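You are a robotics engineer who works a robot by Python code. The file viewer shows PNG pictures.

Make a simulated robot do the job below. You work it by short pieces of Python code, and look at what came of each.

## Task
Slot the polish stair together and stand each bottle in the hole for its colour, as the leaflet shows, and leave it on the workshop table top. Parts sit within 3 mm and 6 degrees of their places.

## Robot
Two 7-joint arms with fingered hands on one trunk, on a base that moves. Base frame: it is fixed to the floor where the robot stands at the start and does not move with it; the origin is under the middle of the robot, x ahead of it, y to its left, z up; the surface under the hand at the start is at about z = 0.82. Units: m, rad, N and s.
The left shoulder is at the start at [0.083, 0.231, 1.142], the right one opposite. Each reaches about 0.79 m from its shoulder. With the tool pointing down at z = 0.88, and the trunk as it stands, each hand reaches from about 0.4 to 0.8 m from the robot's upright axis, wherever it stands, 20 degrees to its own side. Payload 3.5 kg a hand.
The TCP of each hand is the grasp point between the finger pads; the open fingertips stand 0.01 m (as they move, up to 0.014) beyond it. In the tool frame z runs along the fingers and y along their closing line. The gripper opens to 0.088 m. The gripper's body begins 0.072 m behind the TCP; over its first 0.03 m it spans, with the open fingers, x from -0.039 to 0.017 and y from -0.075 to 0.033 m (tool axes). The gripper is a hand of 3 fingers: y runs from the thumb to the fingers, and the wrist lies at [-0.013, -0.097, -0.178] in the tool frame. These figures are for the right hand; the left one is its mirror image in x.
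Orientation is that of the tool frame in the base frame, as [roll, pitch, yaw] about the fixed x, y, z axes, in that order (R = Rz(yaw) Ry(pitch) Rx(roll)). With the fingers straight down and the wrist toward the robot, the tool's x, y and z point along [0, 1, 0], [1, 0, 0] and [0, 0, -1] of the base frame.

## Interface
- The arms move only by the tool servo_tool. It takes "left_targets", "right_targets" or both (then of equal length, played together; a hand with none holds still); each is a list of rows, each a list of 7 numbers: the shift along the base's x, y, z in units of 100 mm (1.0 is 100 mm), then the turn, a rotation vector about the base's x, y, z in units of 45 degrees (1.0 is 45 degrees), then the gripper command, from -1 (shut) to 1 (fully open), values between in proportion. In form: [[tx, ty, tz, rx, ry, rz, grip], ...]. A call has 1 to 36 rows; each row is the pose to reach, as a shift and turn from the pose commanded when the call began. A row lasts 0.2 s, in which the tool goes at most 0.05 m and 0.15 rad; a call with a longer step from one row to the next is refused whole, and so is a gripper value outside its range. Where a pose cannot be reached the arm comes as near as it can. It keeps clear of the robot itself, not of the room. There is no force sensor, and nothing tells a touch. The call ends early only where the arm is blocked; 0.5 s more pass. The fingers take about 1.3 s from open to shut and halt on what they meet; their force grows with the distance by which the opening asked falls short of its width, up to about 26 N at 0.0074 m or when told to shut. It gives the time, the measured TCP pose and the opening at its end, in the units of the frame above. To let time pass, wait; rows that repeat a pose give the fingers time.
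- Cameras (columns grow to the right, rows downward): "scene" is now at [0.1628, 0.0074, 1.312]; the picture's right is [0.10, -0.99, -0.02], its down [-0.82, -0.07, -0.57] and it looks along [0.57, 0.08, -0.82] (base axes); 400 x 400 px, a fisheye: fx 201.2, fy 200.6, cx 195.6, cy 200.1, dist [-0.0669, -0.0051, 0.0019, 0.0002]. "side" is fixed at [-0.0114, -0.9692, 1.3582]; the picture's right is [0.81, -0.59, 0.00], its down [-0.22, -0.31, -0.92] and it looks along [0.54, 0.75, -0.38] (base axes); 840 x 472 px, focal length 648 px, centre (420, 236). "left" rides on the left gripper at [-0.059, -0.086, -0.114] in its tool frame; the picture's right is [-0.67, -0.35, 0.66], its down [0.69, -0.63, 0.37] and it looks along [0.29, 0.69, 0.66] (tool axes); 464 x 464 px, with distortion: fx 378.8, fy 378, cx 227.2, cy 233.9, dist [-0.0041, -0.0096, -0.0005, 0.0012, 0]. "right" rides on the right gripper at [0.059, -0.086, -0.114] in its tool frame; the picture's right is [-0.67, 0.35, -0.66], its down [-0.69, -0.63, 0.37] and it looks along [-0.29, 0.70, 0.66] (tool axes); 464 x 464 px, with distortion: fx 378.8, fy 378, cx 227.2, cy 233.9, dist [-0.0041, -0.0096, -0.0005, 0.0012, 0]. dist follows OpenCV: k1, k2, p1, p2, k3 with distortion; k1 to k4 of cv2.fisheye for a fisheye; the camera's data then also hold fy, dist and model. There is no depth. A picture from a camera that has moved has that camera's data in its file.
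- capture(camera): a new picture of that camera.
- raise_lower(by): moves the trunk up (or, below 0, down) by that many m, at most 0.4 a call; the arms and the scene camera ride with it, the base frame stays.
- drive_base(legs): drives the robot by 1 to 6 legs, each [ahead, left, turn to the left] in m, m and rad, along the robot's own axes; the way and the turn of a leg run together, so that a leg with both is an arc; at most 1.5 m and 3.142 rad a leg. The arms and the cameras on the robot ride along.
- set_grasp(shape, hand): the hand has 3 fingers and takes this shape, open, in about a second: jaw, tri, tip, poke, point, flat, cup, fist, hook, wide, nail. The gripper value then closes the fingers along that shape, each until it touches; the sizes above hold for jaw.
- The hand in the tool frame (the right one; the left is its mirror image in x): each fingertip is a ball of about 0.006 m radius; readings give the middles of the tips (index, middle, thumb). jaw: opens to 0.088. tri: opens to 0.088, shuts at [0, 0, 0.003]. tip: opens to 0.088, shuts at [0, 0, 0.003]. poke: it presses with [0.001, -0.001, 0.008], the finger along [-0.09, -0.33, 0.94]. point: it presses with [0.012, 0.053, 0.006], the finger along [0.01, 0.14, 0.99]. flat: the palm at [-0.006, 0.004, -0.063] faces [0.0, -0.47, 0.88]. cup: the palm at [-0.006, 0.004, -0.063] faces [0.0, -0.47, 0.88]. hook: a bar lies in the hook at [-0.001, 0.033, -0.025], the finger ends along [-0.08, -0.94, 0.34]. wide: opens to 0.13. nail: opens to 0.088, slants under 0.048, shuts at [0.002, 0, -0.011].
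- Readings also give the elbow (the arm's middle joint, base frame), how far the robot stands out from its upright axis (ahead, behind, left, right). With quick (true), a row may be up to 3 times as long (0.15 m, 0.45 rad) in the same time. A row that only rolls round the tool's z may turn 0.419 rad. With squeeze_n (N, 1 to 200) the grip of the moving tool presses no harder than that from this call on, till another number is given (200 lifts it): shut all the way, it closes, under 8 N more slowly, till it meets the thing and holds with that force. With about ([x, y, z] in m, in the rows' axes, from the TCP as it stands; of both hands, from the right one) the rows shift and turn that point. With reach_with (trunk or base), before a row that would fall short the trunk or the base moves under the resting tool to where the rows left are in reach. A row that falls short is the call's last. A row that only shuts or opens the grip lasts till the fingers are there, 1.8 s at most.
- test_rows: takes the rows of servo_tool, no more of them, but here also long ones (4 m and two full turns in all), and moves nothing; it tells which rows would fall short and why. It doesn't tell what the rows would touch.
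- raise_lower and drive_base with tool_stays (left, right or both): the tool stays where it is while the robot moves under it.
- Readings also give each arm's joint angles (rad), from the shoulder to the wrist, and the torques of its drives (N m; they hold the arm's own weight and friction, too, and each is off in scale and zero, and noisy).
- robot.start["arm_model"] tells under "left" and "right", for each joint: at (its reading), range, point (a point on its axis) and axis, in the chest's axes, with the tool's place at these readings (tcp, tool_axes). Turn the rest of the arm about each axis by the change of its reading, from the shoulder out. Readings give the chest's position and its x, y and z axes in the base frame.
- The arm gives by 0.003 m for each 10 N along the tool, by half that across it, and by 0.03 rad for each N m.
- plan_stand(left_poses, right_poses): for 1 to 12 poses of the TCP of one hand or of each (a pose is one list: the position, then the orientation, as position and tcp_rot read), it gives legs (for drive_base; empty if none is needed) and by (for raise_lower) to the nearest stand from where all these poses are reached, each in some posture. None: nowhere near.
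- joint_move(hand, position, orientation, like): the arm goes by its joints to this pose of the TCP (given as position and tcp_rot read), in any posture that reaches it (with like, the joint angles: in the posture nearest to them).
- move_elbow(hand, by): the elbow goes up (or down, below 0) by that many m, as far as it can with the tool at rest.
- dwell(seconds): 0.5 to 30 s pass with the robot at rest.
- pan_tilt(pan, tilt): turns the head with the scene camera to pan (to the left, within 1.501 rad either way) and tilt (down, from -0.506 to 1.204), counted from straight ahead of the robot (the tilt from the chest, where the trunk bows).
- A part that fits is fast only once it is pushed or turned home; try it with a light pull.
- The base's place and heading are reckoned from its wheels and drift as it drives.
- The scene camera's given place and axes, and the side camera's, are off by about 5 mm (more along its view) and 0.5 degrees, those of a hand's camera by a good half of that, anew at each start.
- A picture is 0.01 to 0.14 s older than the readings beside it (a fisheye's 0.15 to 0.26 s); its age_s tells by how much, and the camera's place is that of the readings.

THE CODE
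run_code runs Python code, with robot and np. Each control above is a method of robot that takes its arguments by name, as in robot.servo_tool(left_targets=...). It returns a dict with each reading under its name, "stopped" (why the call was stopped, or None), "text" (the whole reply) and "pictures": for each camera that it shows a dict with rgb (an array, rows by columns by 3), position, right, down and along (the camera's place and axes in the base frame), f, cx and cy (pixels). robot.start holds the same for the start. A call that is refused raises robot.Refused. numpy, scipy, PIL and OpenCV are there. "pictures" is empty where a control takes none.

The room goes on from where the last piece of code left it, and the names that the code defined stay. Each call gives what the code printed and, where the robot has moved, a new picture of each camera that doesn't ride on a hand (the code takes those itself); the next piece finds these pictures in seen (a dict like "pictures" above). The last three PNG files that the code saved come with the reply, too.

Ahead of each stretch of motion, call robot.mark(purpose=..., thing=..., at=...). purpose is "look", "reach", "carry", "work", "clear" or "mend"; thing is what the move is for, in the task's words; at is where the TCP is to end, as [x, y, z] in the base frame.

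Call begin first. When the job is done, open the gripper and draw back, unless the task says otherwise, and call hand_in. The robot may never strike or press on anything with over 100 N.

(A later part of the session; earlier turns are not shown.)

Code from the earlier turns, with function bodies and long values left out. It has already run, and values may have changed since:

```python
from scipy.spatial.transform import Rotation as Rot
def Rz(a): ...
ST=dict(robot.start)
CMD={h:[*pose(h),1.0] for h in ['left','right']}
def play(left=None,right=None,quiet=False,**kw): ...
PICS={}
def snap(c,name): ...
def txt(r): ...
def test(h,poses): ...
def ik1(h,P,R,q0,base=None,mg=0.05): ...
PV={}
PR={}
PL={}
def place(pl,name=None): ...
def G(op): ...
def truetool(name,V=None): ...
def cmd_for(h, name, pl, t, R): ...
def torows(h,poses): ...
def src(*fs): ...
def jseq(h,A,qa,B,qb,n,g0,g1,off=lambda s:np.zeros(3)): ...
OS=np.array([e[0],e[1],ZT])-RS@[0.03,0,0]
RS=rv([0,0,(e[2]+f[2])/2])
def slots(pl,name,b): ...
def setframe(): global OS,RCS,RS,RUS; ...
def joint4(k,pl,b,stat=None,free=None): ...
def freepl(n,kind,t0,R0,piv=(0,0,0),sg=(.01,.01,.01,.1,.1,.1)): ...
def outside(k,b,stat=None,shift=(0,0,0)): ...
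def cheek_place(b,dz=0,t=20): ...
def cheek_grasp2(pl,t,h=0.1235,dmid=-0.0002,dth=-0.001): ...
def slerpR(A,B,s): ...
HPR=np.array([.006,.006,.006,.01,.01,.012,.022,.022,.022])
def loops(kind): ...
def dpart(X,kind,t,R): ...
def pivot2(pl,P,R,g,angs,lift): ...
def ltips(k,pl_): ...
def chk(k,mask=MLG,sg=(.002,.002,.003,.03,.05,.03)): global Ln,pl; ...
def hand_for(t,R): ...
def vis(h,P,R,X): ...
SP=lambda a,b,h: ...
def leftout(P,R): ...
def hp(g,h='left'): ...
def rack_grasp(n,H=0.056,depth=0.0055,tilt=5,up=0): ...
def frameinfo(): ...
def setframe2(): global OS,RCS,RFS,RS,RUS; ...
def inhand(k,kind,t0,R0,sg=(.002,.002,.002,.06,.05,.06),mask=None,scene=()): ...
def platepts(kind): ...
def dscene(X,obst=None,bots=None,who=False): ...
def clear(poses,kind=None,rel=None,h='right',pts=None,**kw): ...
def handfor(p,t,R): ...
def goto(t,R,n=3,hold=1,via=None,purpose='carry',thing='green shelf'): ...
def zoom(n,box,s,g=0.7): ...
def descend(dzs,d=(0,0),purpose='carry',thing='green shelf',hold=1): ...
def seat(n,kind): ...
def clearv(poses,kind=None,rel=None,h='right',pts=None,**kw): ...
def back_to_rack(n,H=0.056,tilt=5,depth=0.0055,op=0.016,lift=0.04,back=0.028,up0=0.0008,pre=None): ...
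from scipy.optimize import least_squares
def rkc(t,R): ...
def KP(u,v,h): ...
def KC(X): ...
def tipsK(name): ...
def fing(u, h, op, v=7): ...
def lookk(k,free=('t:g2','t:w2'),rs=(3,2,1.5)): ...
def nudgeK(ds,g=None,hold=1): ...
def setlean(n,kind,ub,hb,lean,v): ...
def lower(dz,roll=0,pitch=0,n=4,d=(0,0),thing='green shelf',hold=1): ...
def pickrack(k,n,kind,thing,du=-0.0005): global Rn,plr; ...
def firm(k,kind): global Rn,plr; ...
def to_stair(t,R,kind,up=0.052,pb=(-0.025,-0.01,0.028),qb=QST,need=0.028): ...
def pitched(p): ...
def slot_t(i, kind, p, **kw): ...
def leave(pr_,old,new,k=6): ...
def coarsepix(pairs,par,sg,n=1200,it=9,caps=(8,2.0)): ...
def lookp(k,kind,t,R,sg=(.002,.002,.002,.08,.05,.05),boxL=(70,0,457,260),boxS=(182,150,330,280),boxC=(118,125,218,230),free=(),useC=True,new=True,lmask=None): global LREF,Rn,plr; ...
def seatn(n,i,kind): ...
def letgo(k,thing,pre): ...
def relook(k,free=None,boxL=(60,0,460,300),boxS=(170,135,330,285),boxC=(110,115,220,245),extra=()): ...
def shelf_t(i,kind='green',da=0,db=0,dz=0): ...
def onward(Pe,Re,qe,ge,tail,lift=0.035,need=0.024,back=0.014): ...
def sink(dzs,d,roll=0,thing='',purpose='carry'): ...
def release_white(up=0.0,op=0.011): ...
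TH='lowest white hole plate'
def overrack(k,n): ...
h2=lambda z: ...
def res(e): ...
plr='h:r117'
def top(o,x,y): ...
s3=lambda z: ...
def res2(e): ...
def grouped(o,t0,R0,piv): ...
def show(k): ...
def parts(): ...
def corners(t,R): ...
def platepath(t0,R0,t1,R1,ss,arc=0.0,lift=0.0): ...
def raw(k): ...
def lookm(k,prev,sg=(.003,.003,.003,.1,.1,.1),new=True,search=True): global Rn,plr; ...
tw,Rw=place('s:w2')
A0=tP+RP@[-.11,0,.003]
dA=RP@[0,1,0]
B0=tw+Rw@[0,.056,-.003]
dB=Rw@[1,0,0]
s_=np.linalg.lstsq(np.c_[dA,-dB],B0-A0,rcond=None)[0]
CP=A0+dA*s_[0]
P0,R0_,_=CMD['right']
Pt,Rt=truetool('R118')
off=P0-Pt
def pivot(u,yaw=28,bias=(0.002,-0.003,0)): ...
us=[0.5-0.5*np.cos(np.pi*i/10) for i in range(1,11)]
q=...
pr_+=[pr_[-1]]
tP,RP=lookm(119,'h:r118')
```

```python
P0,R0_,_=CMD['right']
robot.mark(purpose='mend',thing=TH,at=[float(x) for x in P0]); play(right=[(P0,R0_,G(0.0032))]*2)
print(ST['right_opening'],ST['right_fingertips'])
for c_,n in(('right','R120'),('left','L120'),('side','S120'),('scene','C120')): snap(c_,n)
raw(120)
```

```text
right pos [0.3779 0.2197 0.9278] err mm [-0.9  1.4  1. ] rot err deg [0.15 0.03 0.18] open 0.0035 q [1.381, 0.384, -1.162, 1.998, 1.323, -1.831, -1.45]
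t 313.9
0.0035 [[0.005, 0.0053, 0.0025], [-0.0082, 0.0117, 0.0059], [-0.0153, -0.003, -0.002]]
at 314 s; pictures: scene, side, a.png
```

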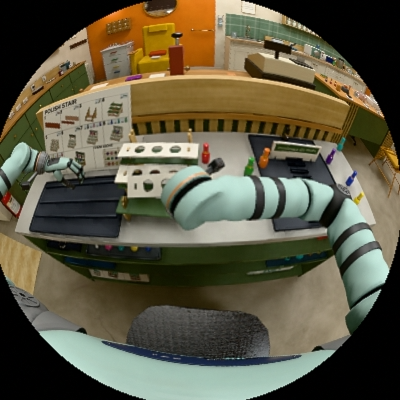

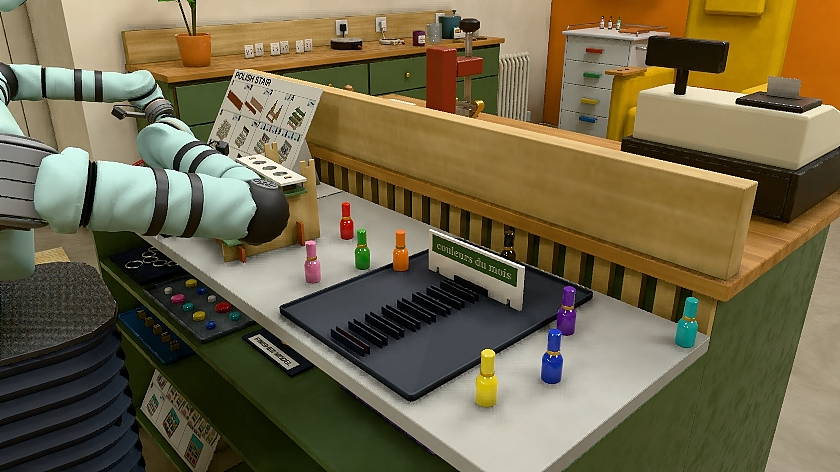

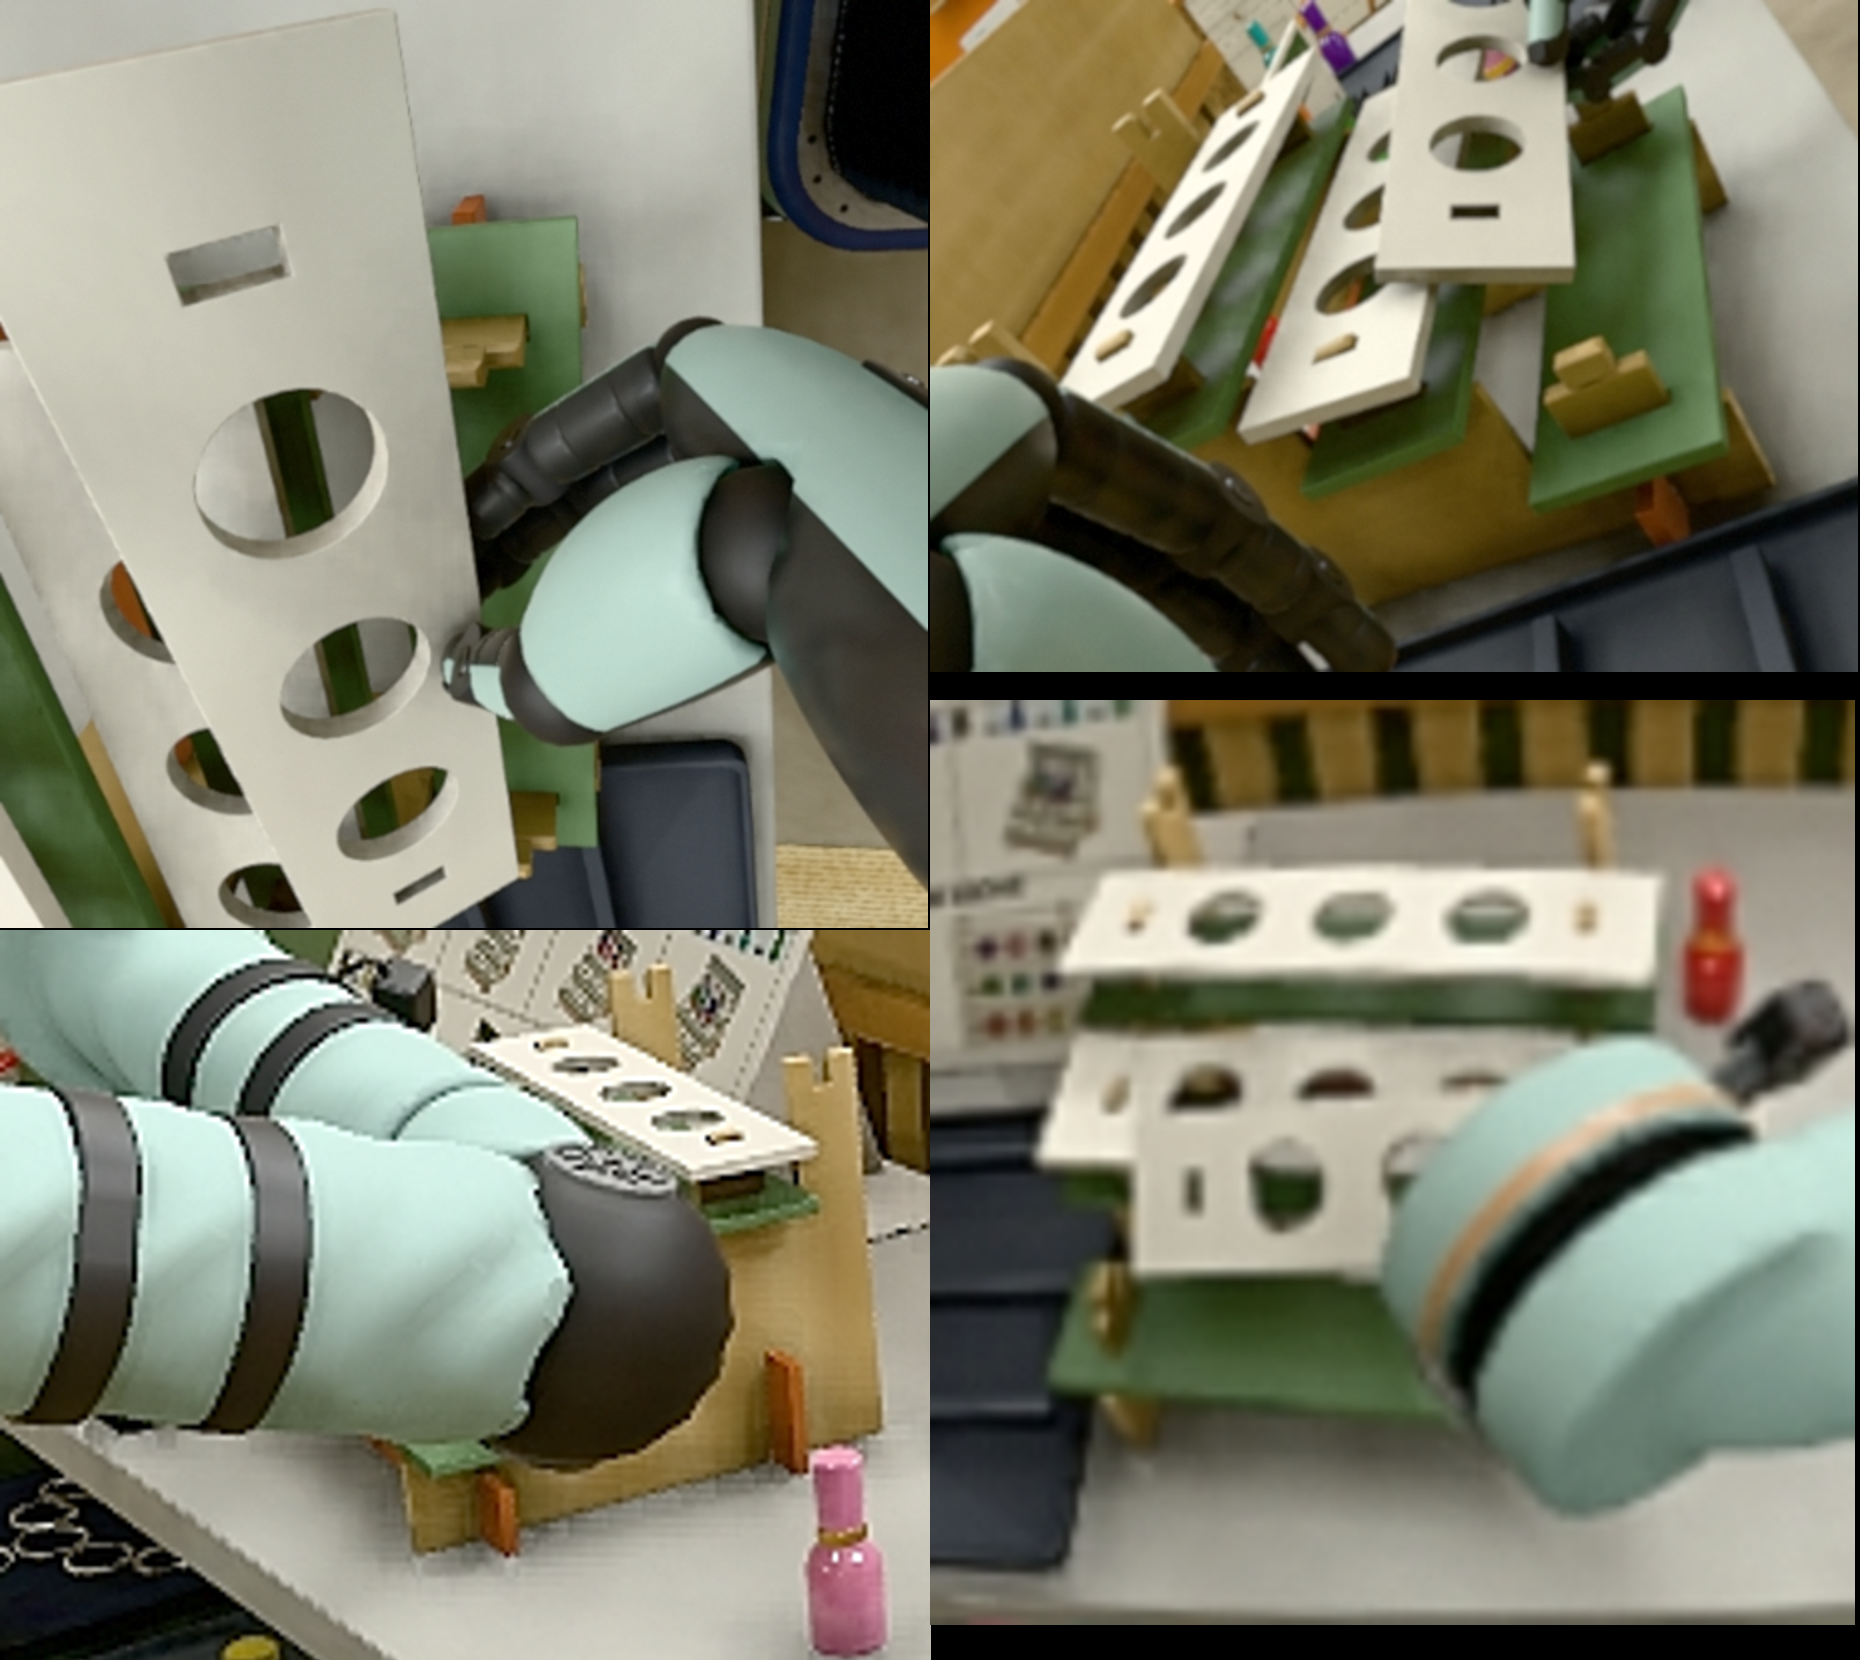

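```python
tP,RP=lookm(120,'h:r119',new=False); parts()
print(ST['right_joint torques'], PICS['R119']['st']['right_joint torques'])
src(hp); print(HPR.round(4), hp(G(0.0032),'right').round(3))
```

```text
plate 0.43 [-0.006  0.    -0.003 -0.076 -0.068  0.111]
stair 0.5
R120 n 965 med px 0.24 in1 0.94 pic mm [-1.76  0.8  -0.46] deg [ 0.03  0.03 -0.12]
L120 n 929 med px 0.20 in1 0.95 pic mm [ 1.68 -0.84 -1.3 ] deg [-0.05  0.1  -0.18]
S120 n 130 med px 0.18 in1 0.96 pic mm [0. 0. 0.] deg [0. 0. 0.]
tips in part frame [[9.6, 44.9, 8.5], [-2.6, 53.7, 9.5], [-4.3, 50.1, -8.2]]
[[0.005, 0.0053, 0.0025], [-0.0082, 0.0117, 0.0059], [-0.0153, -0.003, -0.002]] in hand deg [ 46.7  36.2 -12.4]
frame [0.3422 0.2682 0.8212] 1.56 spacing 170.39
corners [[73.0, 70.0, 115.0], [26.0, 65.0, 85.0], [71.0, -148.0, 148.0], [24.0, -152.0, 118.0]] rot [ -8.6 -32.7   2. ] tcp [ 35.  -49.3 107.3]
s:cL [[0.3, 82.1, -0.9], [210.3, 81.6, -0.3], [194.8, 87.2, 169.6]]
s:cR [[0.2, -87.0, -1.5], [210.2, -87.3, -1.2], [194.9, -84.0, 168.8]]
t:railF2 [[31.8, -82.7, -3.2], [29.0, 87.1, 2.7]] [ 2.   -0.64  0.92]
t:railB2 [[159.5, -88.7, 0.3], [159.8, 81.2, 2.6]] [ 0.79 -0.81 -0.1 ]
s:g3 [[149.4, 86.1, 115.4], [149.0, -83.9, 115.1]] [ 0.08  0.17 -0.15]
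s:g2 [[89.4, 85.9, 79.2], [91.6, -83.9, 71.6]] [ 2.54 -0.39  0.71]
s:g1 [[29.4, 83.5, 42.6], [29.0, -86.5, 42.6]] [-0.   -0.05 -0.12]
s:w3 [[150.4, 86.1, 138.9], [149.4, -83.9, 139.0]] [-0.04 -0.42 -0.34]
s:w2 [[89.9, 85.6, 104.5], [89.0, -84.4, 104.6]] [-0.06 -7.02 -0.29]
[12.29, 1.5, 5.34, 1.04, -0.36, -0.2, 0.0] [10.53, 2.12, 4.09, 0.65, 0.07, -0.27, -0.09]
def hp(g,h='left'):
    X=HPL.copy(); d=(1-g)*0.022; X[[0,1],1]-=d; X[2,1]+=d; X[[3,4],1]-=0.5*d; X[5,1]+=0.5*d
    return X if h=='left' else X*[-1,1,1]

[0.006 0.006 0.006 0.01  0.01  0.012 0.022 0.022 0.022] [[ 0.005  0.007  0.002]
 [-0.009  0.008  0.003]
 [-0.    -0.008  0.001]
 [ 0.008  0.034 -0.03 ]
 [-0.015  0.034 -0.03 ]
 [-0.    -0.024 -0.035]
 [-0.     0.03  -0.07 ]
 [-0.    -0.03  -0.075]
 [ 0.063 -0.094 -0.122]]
at 314 s; pictures: a.png
```

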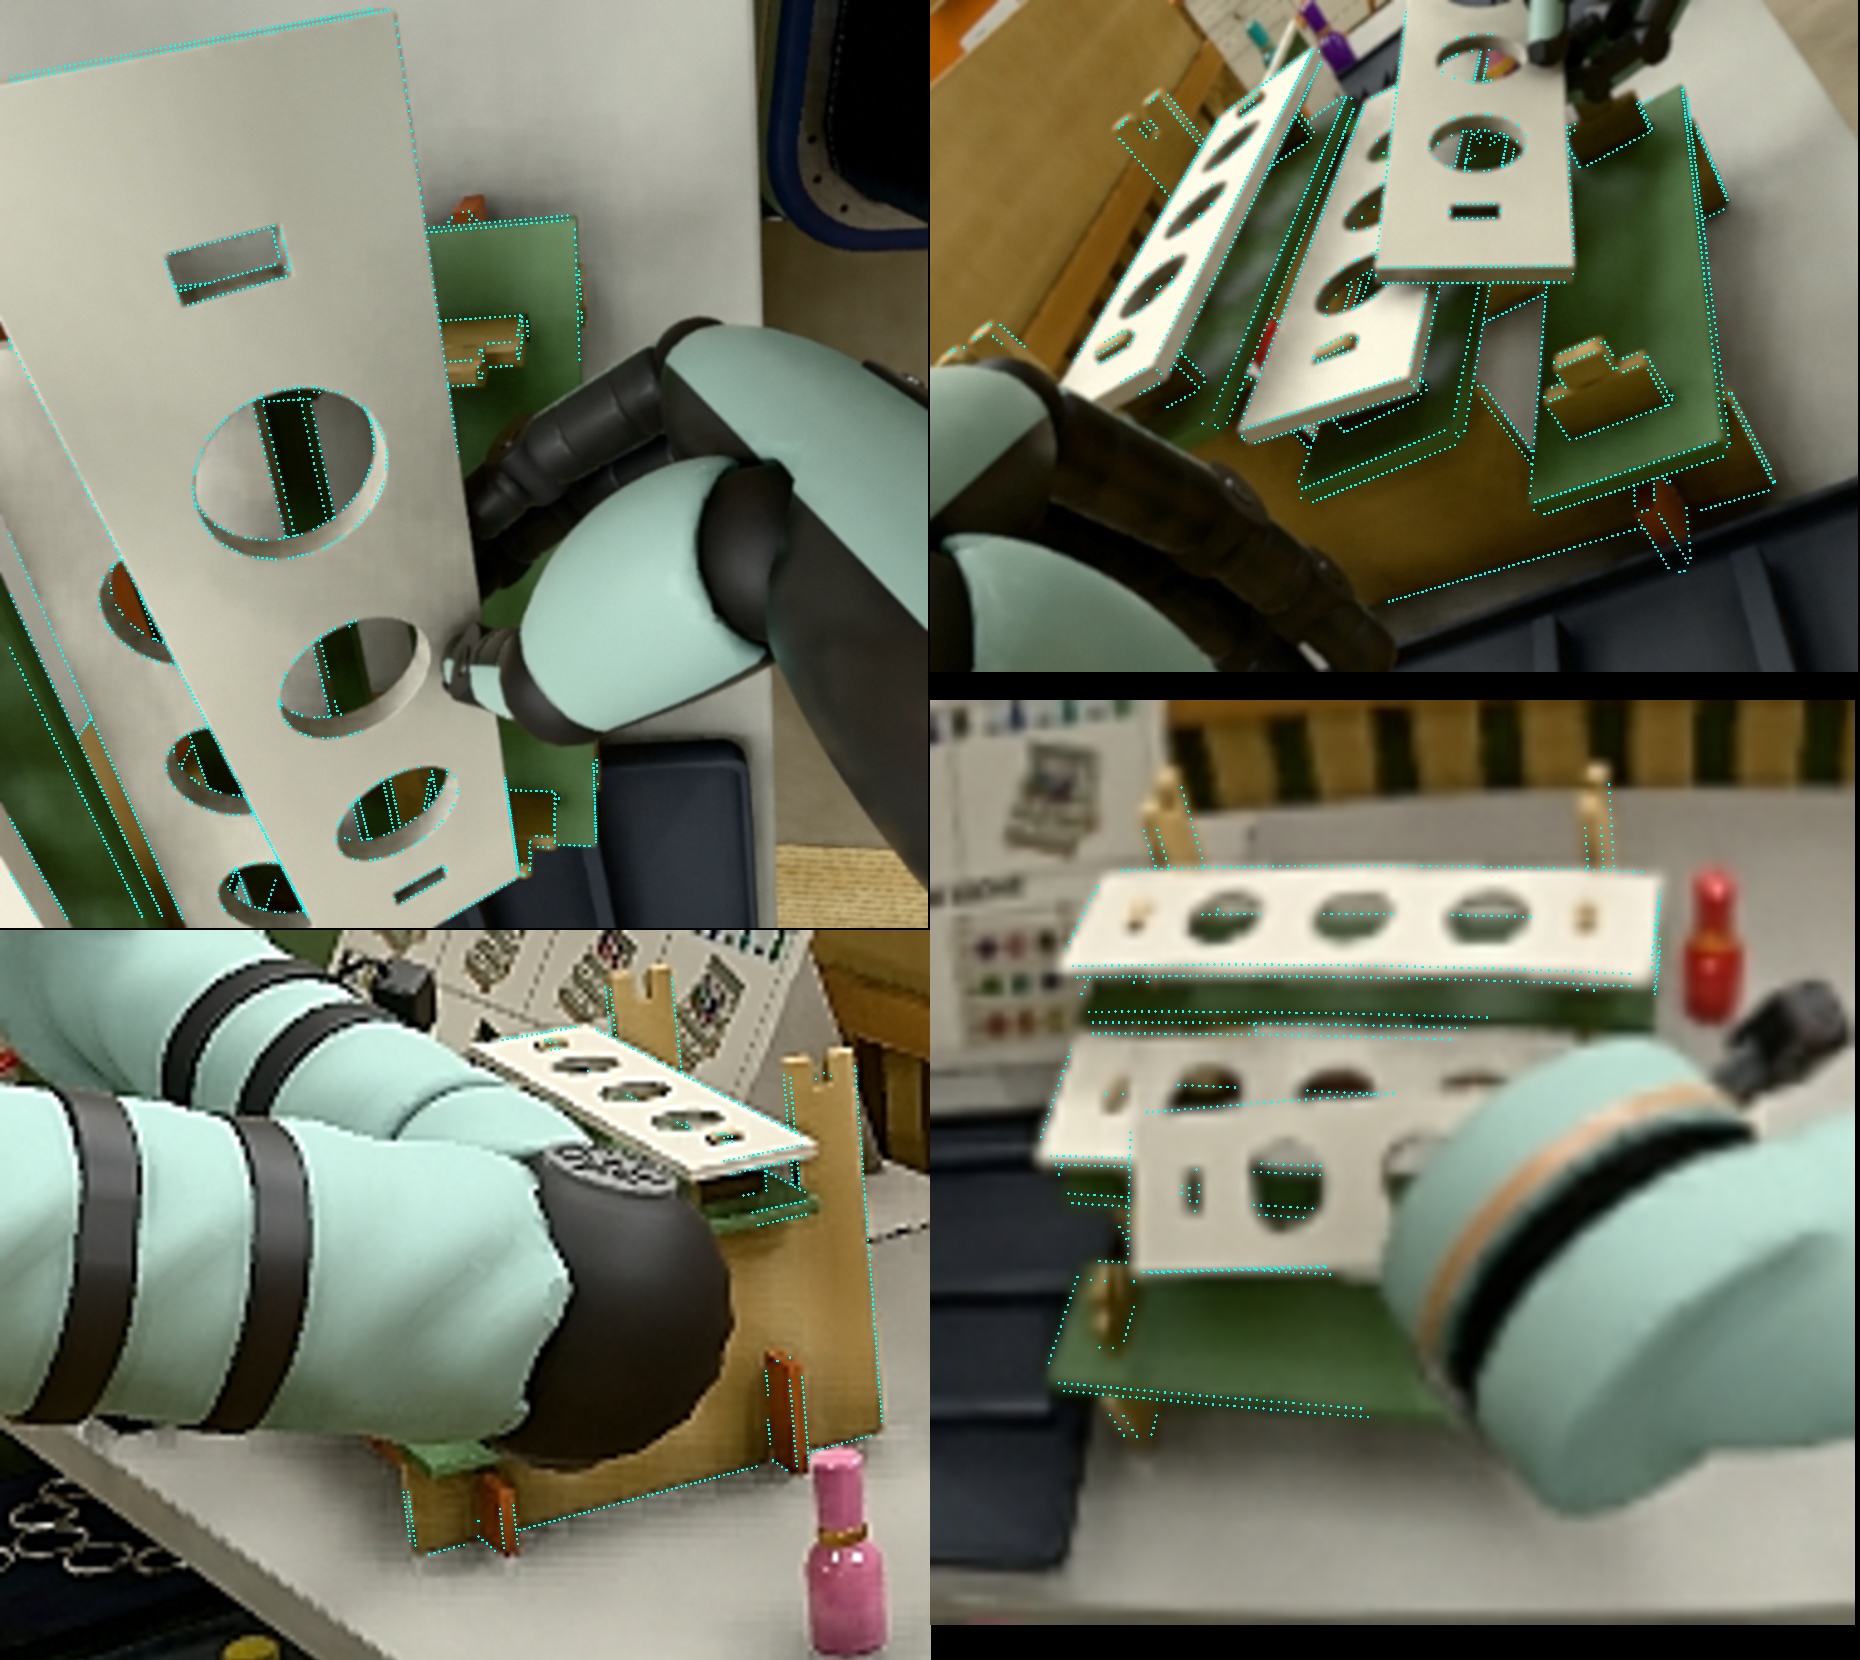

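```python
PV['s:g2'][:]=0; 
def setpose(o,t,R):   # reset a grouped part to a given world pose
    f=lambda e:(lambda V:(lambda q:np.r_[(q[0]-t)*10,Rot.from_matrix(q[1]@R.T).as_rotvec()])(PL[o][1](V,None)))({**PV,o:e})
    PV[o][:]=least_squares(f,PV[o].copy()).x; PR[o]=(PV[o].copy(),PR[o][1])
t1,R1=place('s:g3'); t0_,R0g=place('s:g1'); setpose('s:g2',(t1+t0_)/2,RFS)
tw,Rw=place('s:w2'); E0=tw+Rw@[0,.056,-.003]; print('edge',((E0-OS)@RS*1e3).round(1))
tP,RP=place(plr,'R120'); bc=((tP+RP@[0,.028,0]-OS)@RS)[1]
def onedge(th,yc,b,gap=0.0):
    R=pitched(th); e=E0+RS@[0,b-((E0-OS)@RS)[1],gap]; return e-R@[0,yc,.003],R
def gapto(t,R):
    out=[]
    for x in(-.11,.065):
        A0=t+R@[x,0,.003]; dA=R@[0,1,0]; dB=Rw@[1,0,0]; s_=np.linalg.lstsq(np.c_[dA,-dB],E0-A0,rcond=None)[0]; v=A0+dA*s_[0]-E0-dB*s_[1]; out+=[s_[0]*1e3,np.linalg.norm(v)*np.sign(v[2])*1e3]
    return np.round(out,1)
print(pitched(20)@[0,1,0],RP@[0,1,0],bc,gapto(tP,RP))
t1,R1=onedge(18,0.017,bc+0.001)
ss=[0.5-0.5*np.cos(np.pi*i/7) for i in range(1,8)]
pp_=platepath(tP,RP,t1,R1,ss)
for t,R in pp_: print(corners(t,R),gapto(t,R))
clear([handfor(plr,t,R)+(G(0.005),) for t,R in pp_])
t2,R2=onedge(18,0.034,bc+0.001); t3,R3=onedge(12,0.034,bc+0.001)
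clear([handfor(plr,t,R)+(G(0.005),) for t,R in platepath(t1,R1,t2,R2,[.25,.5,.75,1])+[(t3,R3)]])
pr_=[cmd_for('right','R120',plr,t,R)+(G(0.0032),) for t,R in pp_]; r=test('right',pr_+[cmd_for('right','R120',plr,t3,R3)+(G(0.0032),)])
print((RS.T@pr_[-1][1]).round(2).T,((pr_[-1][0]-OS)@RS*1e3).round(1))
```

```text
edge [ 61.3   0.7 104.1]
[-0.9393 -0.0255  0.342 ] [-0.839  -0.0969 -0.5354] -0.041163007502435706 [15.2 -0.1 28.8 22.5]
[[73.0, 70.0, 114.0], [25.0, 66.0, 86.0], [72.0, -148.0, 146.0], [24.0, -152.0, 118.0]] [15.1 -0.1 27.7 21.7]
[[74.0, 70.0, 112.0], [23.0, 67.0, 91.0], [75.0, -149.0, 140.0], [24.0, -152.0, 118.0]] [15.  -0.3 24.8 19.1]
[[76.0, 70.0, 110.0], [21.0, 68.0, 97.0], [78.0, -149.0, 131.0], [24.0, -151.0, 118.0]] [15.1 -0.5 21.4 14.9]
[[77.0, 70.0, 107.0], [21.0, 69.0, 105.0], [80.0, -150.0, 120.0], [24.0, -151.0, 118.0]] [15.4 -0.6 18.8  9.6]
[[78.0, 70.0, 104.0], [22.0, 69.0, 112.0], [80.0, -150.0, 110.0], [24.0, -150.0, 119.0]] [16.  -0.4 17.7  4.7]
[[78.0, 70.0, 102.0], [24.0, 70.0, 117.0], [79.0, -150.0, 104.0], [25.0, -150.0, 119.0]] [16.5 -0.2 17.5  1.3]
[[78.0, 70.0, 102.0], [25.0, 70.0, 119.0], [78.0, -150.0, 102.0], [25.0, -150.0, 119.0]] [16.7 -0.1 17.5  0.1]
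12hs:cR 17hs:cR 18hs:w2 17hs:w2 16hs:w2 16hs:w2 15hs:w2
11hs:w2 7hs:w2 4hs:w2 1hs:w2 1hs:w2
every row is in reach
[[ 0.29 -0.8  -0.53]
 [-0.91 -0.06 -0.41]
 [ 0.3   0.6  -0.74]] [ 34.2 -48.2 112.8]
at 314 s; pictures: scene, side
```

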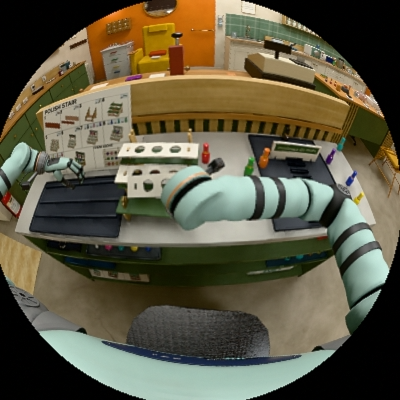

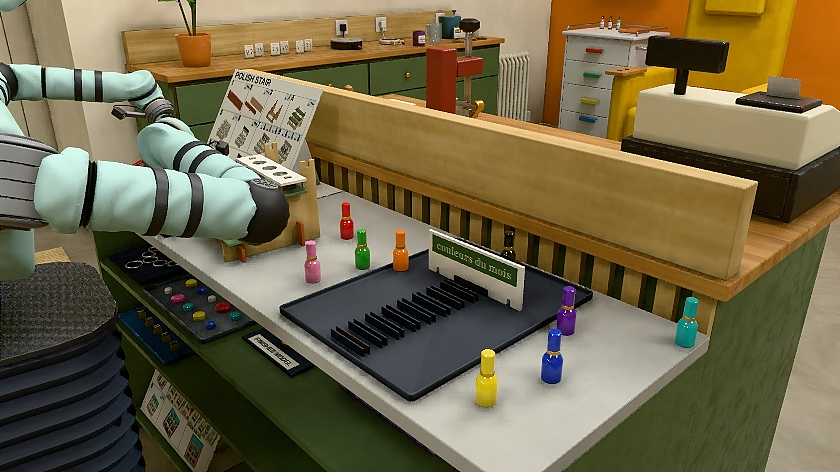

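```python
t1,R1=onedge(-18,0.017,bc+0.001)
pp_=platepath(tP,RP,t1,R1,ss)
for t,R in pp_: print(corners(t,R),gapto(t,R))
clear([handfor(plr,t,R)+(G(0.005),) for t,R in pp_])
t2,R2=onedge(-18,0.033,bc+0.001); t3,R3=onedge(-12,0.033,bc+0.001)
clear([handfor(plr,t,R)+(G(0.005),) for t,R in platepath(t1,R1,t2,R2,[.25,.5,.75,1])+[(t3,R3)]])
pr_=[cmd_for('right','R120',plr,t,R)+(G(0.0032),) for t,R in pp_]; r=robot.test_rows(right_targets=torows('right',pr_+[cmd_for('right','R120',plr,t3,R3)+(G(0.0032),)])); print(txt(r))
print((RS.T@pr_[-1][1]).round(2).T,((pr_[-1][0]-OS)@RS*1e3).round(1))
for t,R in ((t1,R1),(t2,R2),(t3,R3)):
    P,Rh=handfor(plr,t,R); print(((P+hp(G(0.005),'right')[:6]@Rh.T-OS)@RS*1e3).round(0).tolist(), ((P+np.array(ST['right_fingertips'])@Rh.T-OS)@RS*1e3).round(0).tolist())
```

```text
[[73.0, 70.0, 115.0], [25.0, 66.0, 85.0], [71.0, -148.0, 146.0], [24.0, -152.0, 117.0]] [15.2 -0.  28.  21.5]
[[73.0, 70.0, 114.0], [25.0, 67.0, 86.0], [72.0, -149.0, 141.0], [24.0, -152.0, 114.0]] [15.3  0.  26.  18.6]
[[74.0, 70.0, 114.0], [24.0, 68.0, 88.0], [74.0, -149.0, 134.0], [24.0, -151.0, 109.0]] [15.4  0.1 23.4 14.2]
[[75.0, 70.0, 113.0], [24.0, 69.0, 91.0], [75.0, -150.0, 126.0], [24.0, -151.0, 104.0]] [15.7  0.1 20.8  9.1]
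[[76.0, 70.0, 113.0], [23.0, 69.0, 93.0], [76.0, -150.0, 119.0], [24.0, -151.0, 99.0]] [16.2  0.1 18.9  4.3]
[[76.0, 70.0, 112.0], [23.0, 70.0, 94.0], [76.0, -150.0, 114.0], [23.0, -150.0, 96.0]] [16.5  0.1 17.8  1. ]
[[77.0, 70.0, 112.0], [23.0, 70.0, 95.0], [77.0, -150.0, 112.0], [23.0, -150.0, 95.0]] [16.7  0.2 17.5 -0.2]
10hs:cR 10hs:cR 11hs:cR 12hs:cR 12hs:cR 13hs:cR 13hs:cR
11hs:cR 8hs:w2 4hs:w2 2hs:w2 2hs:w2
every row is in reach
[[ 0.55 -0.8  -0.25]
 [-0.49 -0.06 -0.87]
 [ 0.68  0.6  -0.42]] [ 34.2 -48.2  95.2]
[[35.0, -50.0, 89.0], [28.0, -38.0, 91.0], [39.0, -46.0, 104.0], [2.0, -73.0, 78.0], [-11.0, -55.0, 84.0], [23.0, -67.0, 133.0]] [[36.0, -50.0, 90.0], [28.0, -38.0, 87.0], [26.0, -36.0, 105.0]]
[[50.0, -50.0, 93.0], [43.0, -38.0, 96.0], [55.0, -46.0, 109.0], [17.0, -73.0, 83.0], [4.0, -55.0, 89.0], [38.0, -67.0, 138.0]] [[52.0, -50.0, 95.0], [44.0, -38.0, 92.0], [42.0, -36.0, 109.0]]
[[49.0, -50.0, 95.0], [42.0, -38.0, 98.0], [55.0, -46.0, 110.0], [15.0, -73.0, 88.0], [3.0, -55.0, 95.0], [42.0, -67.0, 140.0]] [[51.0, -50.0, 96.0], [42.0, -38.0, 93.0], [42.0, -36.0, 112.0]]
at 314 s; pictures: scene, side
```

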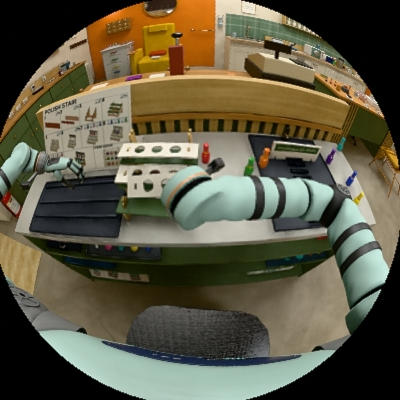

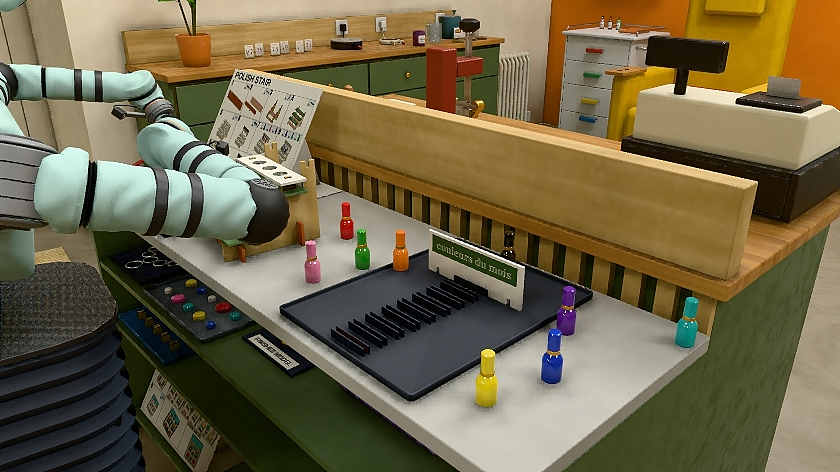

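```python
pr_+=[pr_[-1]]
robot.mark(purpose='mend',thing=TH,at=[float(x) for x in pr_[-1][0]]); play(right=pr_)
print(ST['right_opening'],ST['right_fingertips'])
PV['pic:L117'][:]=PV['pic:L119']
tP,RP=lookm(121,'h:r120'); parts(); tw,Rw=place('s:w2'); E0=tw+Rw@[0,.056,-.003]; print(gapto(tP,RP))
```

```text
right pos [0.3776 0.2208 0.9148] err mm [-0.1 -0.1 -1.6] rot err deg [-0.22 -0.22  0.14] open 0.0049 q [1.3, 0.419, -1.049, 1.93, 1.461, -1.649, -1.581]
t 316.8
0.0049 [[0.0054, 0.0095, 0.0031], [-0.0094, 0.008, 0.0041], [-0.0049, -0.0068, 0.0007]]
plate 0.37 [ 0.009 -0.004  0.008  0.106  0.019 -0.042]
stair 0.4
R121 n 820 med px 0.22 in1 0.97 pic mm [-1.28  0.68 -0.41] deg [ 0.02  0.08 -0.07]
L121 n 968 med px 0.20 in1 0.95 pic mm [ 0.66 -0.95 -1.17] deg [ 0.01 -0.02 -0.04]
S121 n 125 med px 0.17 in1 0.96 pic mm [0. 0. 0.] deg [0. 0. 0.]
tips in part frame [[5.8, 55.6, 7.9], [-6.6, 59.8, 0.7], [-2.2, 47.1, -7.6]]
[[0.0054, 0.0095, 0.0031], [-0.0094, 0.008, 0.0041], [-0.0049, -0.0068, 0.0007]] in hand deg [ 56.   36.9 -14.4]
frame [0.3426 0.2651 0.8212] 1.41 spacing 170.07
corners [[84.0, 66.0, 119.0], [34.0, 68.0, 93.0], [80.0, -153.0, 116.0], [30.0, -152.0, 90.0]] rot [  0.4 -27.6  -1.3] tcp [ 35.6 -44.9  95.7]
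s:cL [[0.3, 85.1, -0.8], [210.3, 86.1, -0.2], [194.8, 85.2, 169.7]]
s:cR [[0.1, -85.2, -1.5], [210.1, -84.7, -1.3], [195.0, -84.9, 168.7]]
t:railF2 [[30.6, -81.0, -3.0], [28.8, 88.9, 2.2]] [1.74 0.2  0.61]
t:railB2 [[157.8, -88.8, 0.7], [158.2, 81.2, 0.4]] [-0.12  0.36 -0.12]
s:g3 [[150.5, 85.1, 115.1], [150.1, -84.9, 115.0]] [ 0.03 -0.44 -0.13]
s:g2 [[89.7, 84.5, 78.8], [89.6, -85.5, 78.4]] [ 0.14  0.22 -0.04]
s:g1 [[29.7, 84.7, 42.3], [29.5, -85.3, 42.3]] [-0.    0.42 -0.07]
s:w3 [[150.5, 84.8, 138.6], [150.5, -85.2, 138.7]] [-0.02 -0.23  0.  ]
s:w2 [[90.1, 85.1, 104.3], [89.9, -84.9, 104.4]] [-0.01 -7.25 -0.06]
[26.7  0.  22.6 -0.2]
at 317 s; pictures: scene, side, a.png
```

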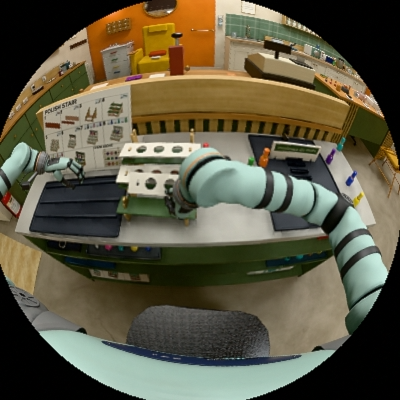

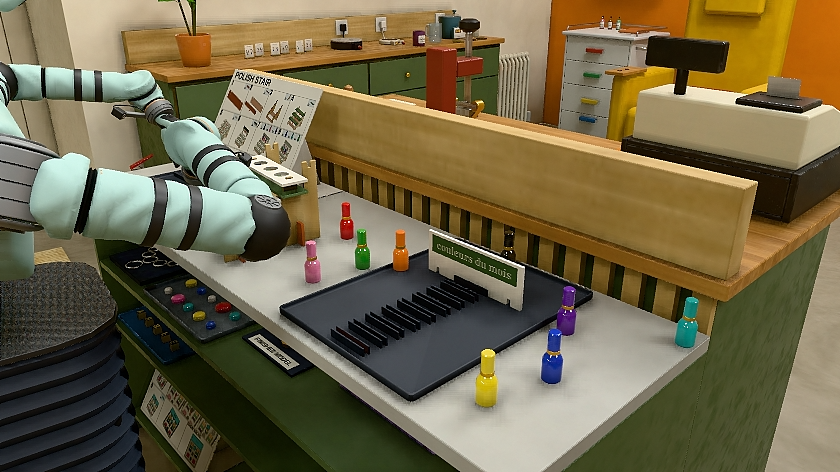

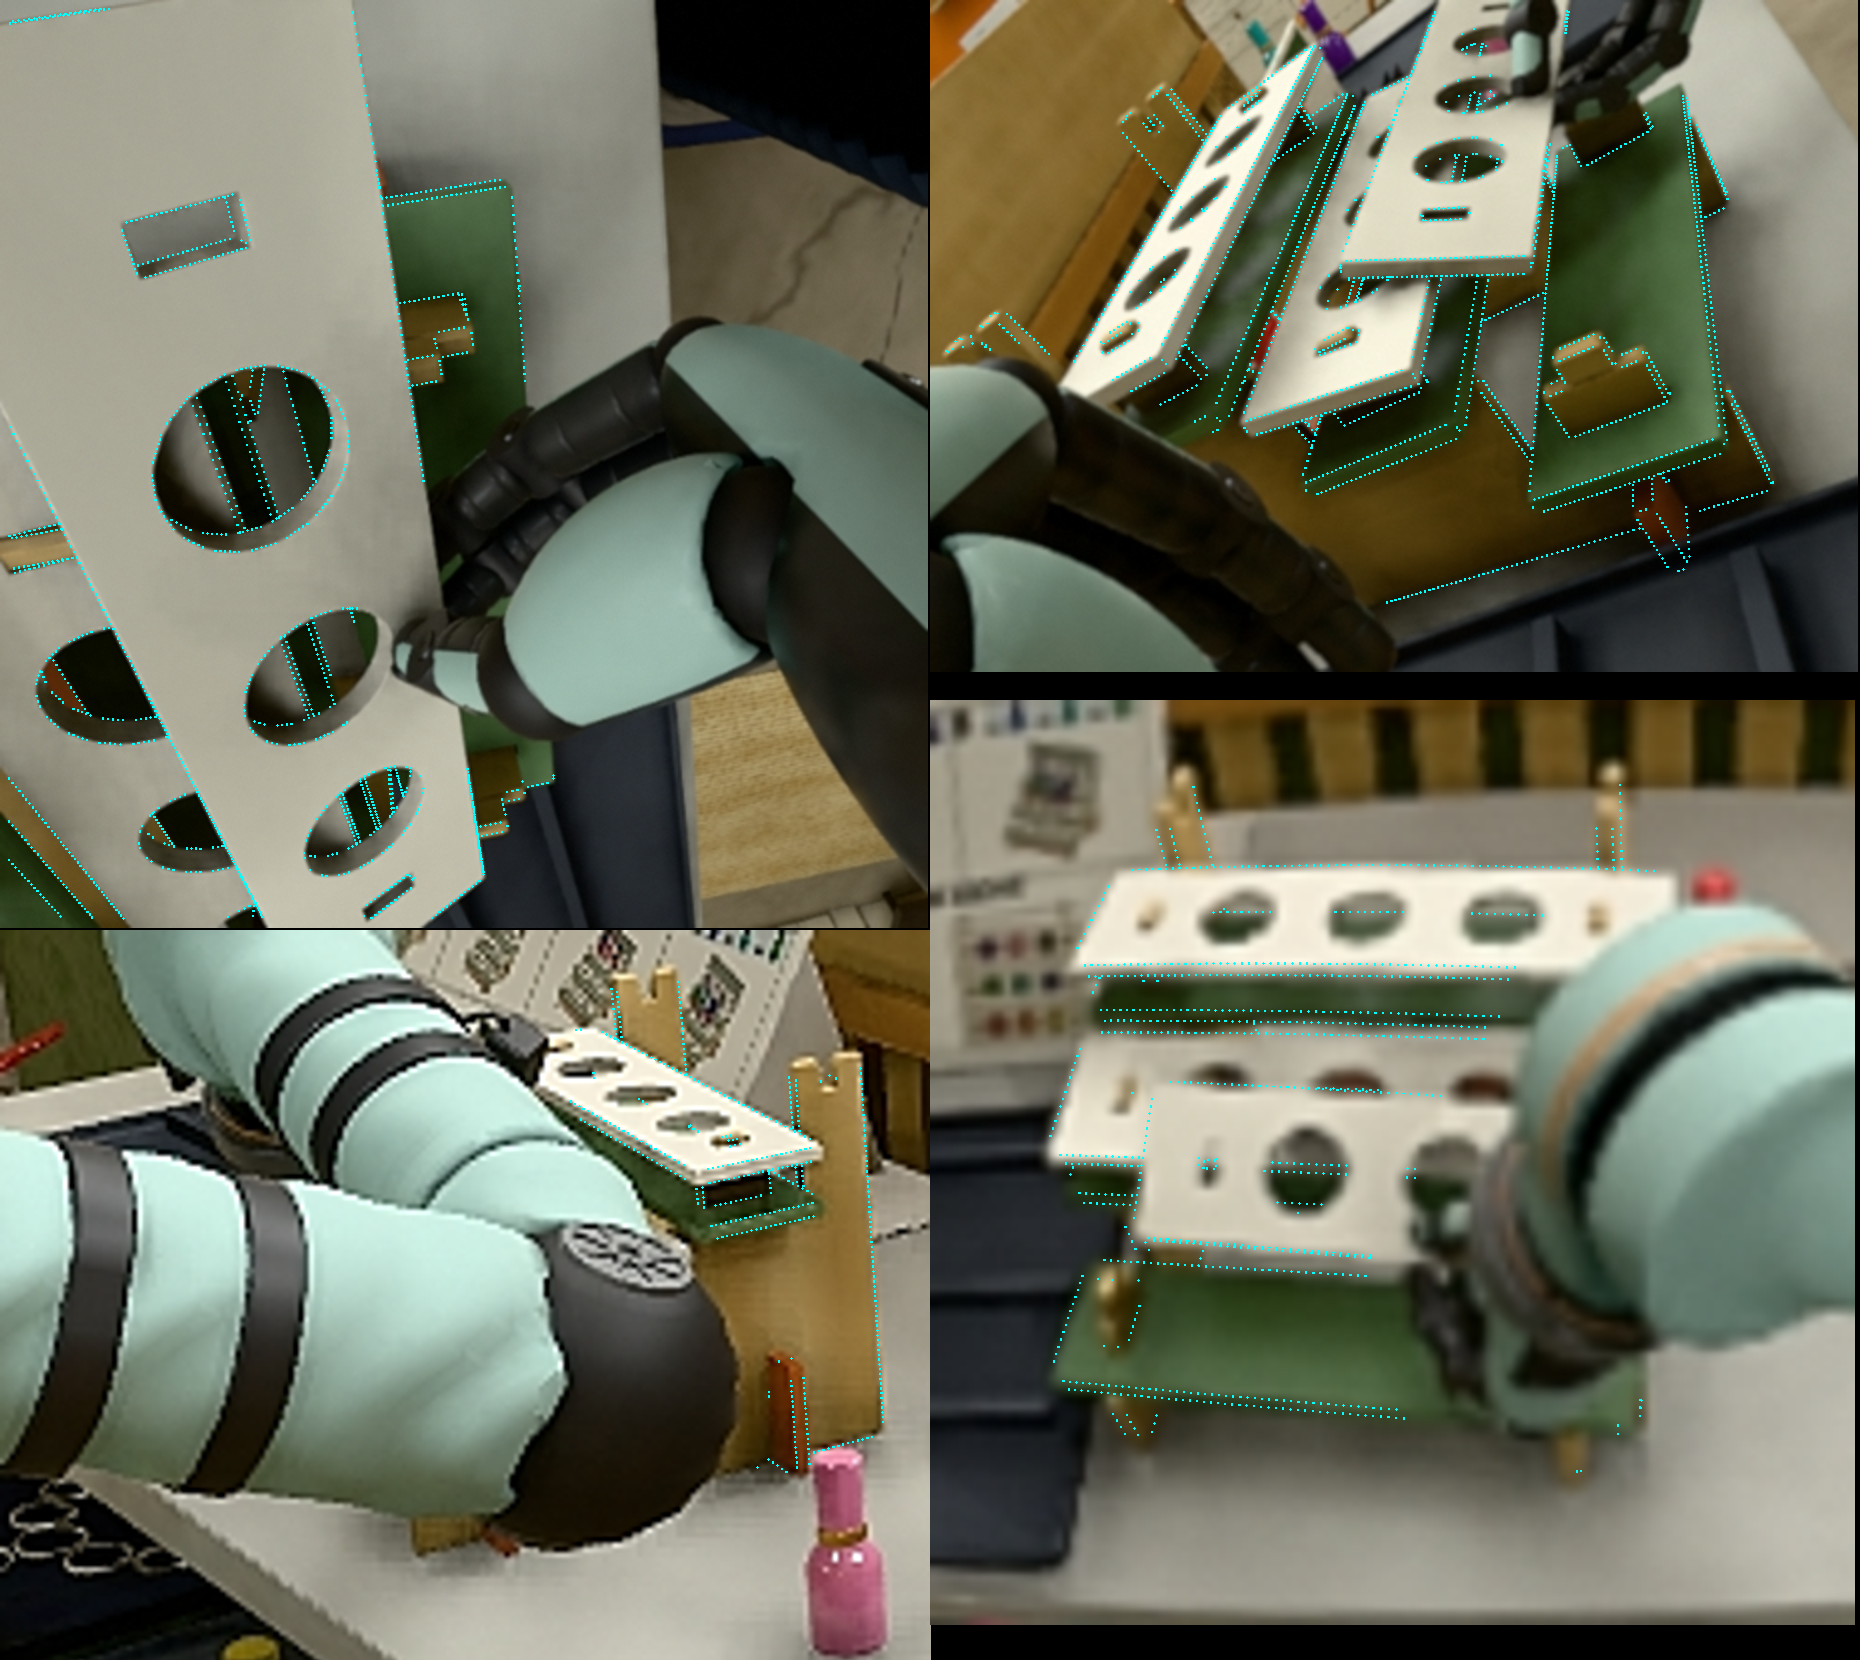

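```python
bc=((tP+RP@[0,.028,0]-OS)@RS)[1]
t3,R3=onedge(-15,0.036,bc)
ss=[0.5-0.5*np.cos(np.pi*i/6) for i in range(1,7)]
pp_=platepath(tP,RP,t3,R3,ss)
for t,R in pp_: print(corners(t,R),gapto(t,R))
clear([handfor(plr,t,R)+(G(0.005),) for t,R in pp_])
pr_=[cmd_for('right','R121',plr,t,R)+(G(0.0032),) for t,R in pp_]; pr_+=[pr_[-1]]
robot.mark(purpose='mend',thing=TH,at=[float(x) for x in pr_[-1][0]]); play(right=pr_)
print(ST['right_opening'],ST['right_fingertips'])
tP,RP=lookm(122,'h:r121'); parts(); tw,Rw=place('s:w2'); E0=tw+Rw@[0,.056,-.003]; print(gapto(tP,RP))
```

```text
[[85.0, 67.0, 119.0], [35.0, 68.0, 93.0], [81.0, -153.0, 116.0], [31.0, -152.0, 91.0]] [27.3 -0.1 23.5 -0.4]
[[87.0, 67.0, 118.0], [36.0, 68.0, 95.0], [84.0, -153.0, 116.0], [33.0, -152.0, 93.0]] [29.  -0.4 26.  -0.7]
[[90.0, 67.0, 117.0], [38.0, 67.0, 97.0], [88.0, -153.0, 116.0], [36.0, -153.0, 96.0]] [31.3 -0.6 29.4 -0.8]
[[93.0, 67.0, 117.0], [40.0, 67.0, 99.0], [92.0, -153.0, 116.0], [39.0, -153.0, 99.0]] [33.6 -0.4 32.8 -0.6]
[[95.0, 67.0, 116.0], [41.0, 67.0, 101.0], [95.0, -153.0, 116.0], [41.0, -153.0, 101.0]] [35.3 -0.1 35.2 -0.2]
[[96.0, 67.0, 116.0], [42.0, 67.0, 102.0], [96.0, -153.0, 116.0], [42.0, -153.0, 102.0]] [35.9  0.  36.1 -0. ]
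12hs:cR 12hs:w2 9hs:w2 7hs:w2 6hs:w2 5hs:w2
right pos [0.3864 0.2193 0.9246] err mm [-1.6 -1.2 -1.2] rot err deg [-0.08  0.04  0.15] open 0.0054 q [1.36, 0.414, -0.977, 1.763, 1.777, -1.674, -1.679]
t 318.3
0.0054 [[0.005, 0.0088, 0.0028], [-0.0094, 0.008, 0.0041], [-0.006, -0.0057, 0.001]]
plate 0.3 [ 0.001 -0.001 -0.002 -0.042 -0.036 -0.022]
stair 0.42
R122 n 741 med px 0.19 in1 0.91 pic mm [-1.31  0.85 -0.64] deg [-0.04  0.11 -0.05]
L122 n 963 med px 0.21 in1 0.95 pic mm [ 0.54 -1.56 -0.32] deg [ 0.02 -0.07 -0.  ]
S122 n 99 med px 0.19 in1 0.95 pic mm [0. 0. 0.] deg [0. 0. 0.]
tips in part frame [[5.7, 55.7, 7.4], [-6.7, 59.7, 1.2], [-2.7, 48.5, -7.1]]
[[0.005, 0.0088, 0.0028], [-0.0094, 0.008, 0.0041], [-0.006, -0.0057, 0.001]] in hand deg [ 54.3  34.  -15.4]
frame [0.3426 0.2648 0.8212] 1.34 spacing 169.98
corners [[90.0, 70.0, 114.0], [36.0, 67.0, 101.0], [102.0, -150.0, 116.0], [48.0, -153.0, 103.0]] rot [ -0.3 -13.5   3.2] tcp [ 45.7 -45.6 104.7]
s:cL [[0.0, 85.1, -0.5], [210.0, 85.6, -0.4], [195.0, 85.0, 169.6]]
s:cR [[0.4, -85.3, -1.1], [210.3, -83.8, -0.3], [194.8, -84.5, 169.6]]
t:railF2 [[31.9, -79.4, -3.4], [28.7, 90.4, 3.5]] [ 2.33 -0.85  1.09]
t:railB2 [[158.7, -86.7, 0.2], [159.0, 83.3, 0.1]] [-0.02 -0.23 -0.11]
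s:g3 [[150.1, 85.6, 115.1], [150.4, -84.4, 114.9]] [ 0.07 -0.27  0.11]
s:g2 [[90.4, 83.6, 78.0], [91.8, -86.4, 75.9]] [ 0.71 -0.16  0.48]
s:g1 [[29.8, 84.8, 42.6], [29.6, -85.2, 42.4]] [ 0.08  0.44 -0.07]
s:w3 [[150.1, 85.2, 138.7], [150.0, -84.8, 138.7]] [-0.02 -0.11 -0.03]
s:w2 [[89.9, 85.3, 104.5], [90.1, -84.7, 104.3]] [ 0.07 -7.26  0.06]
[29.7 -0.  39.3 -0.2]
at 318 s; pictures: scene, side, a.png
```

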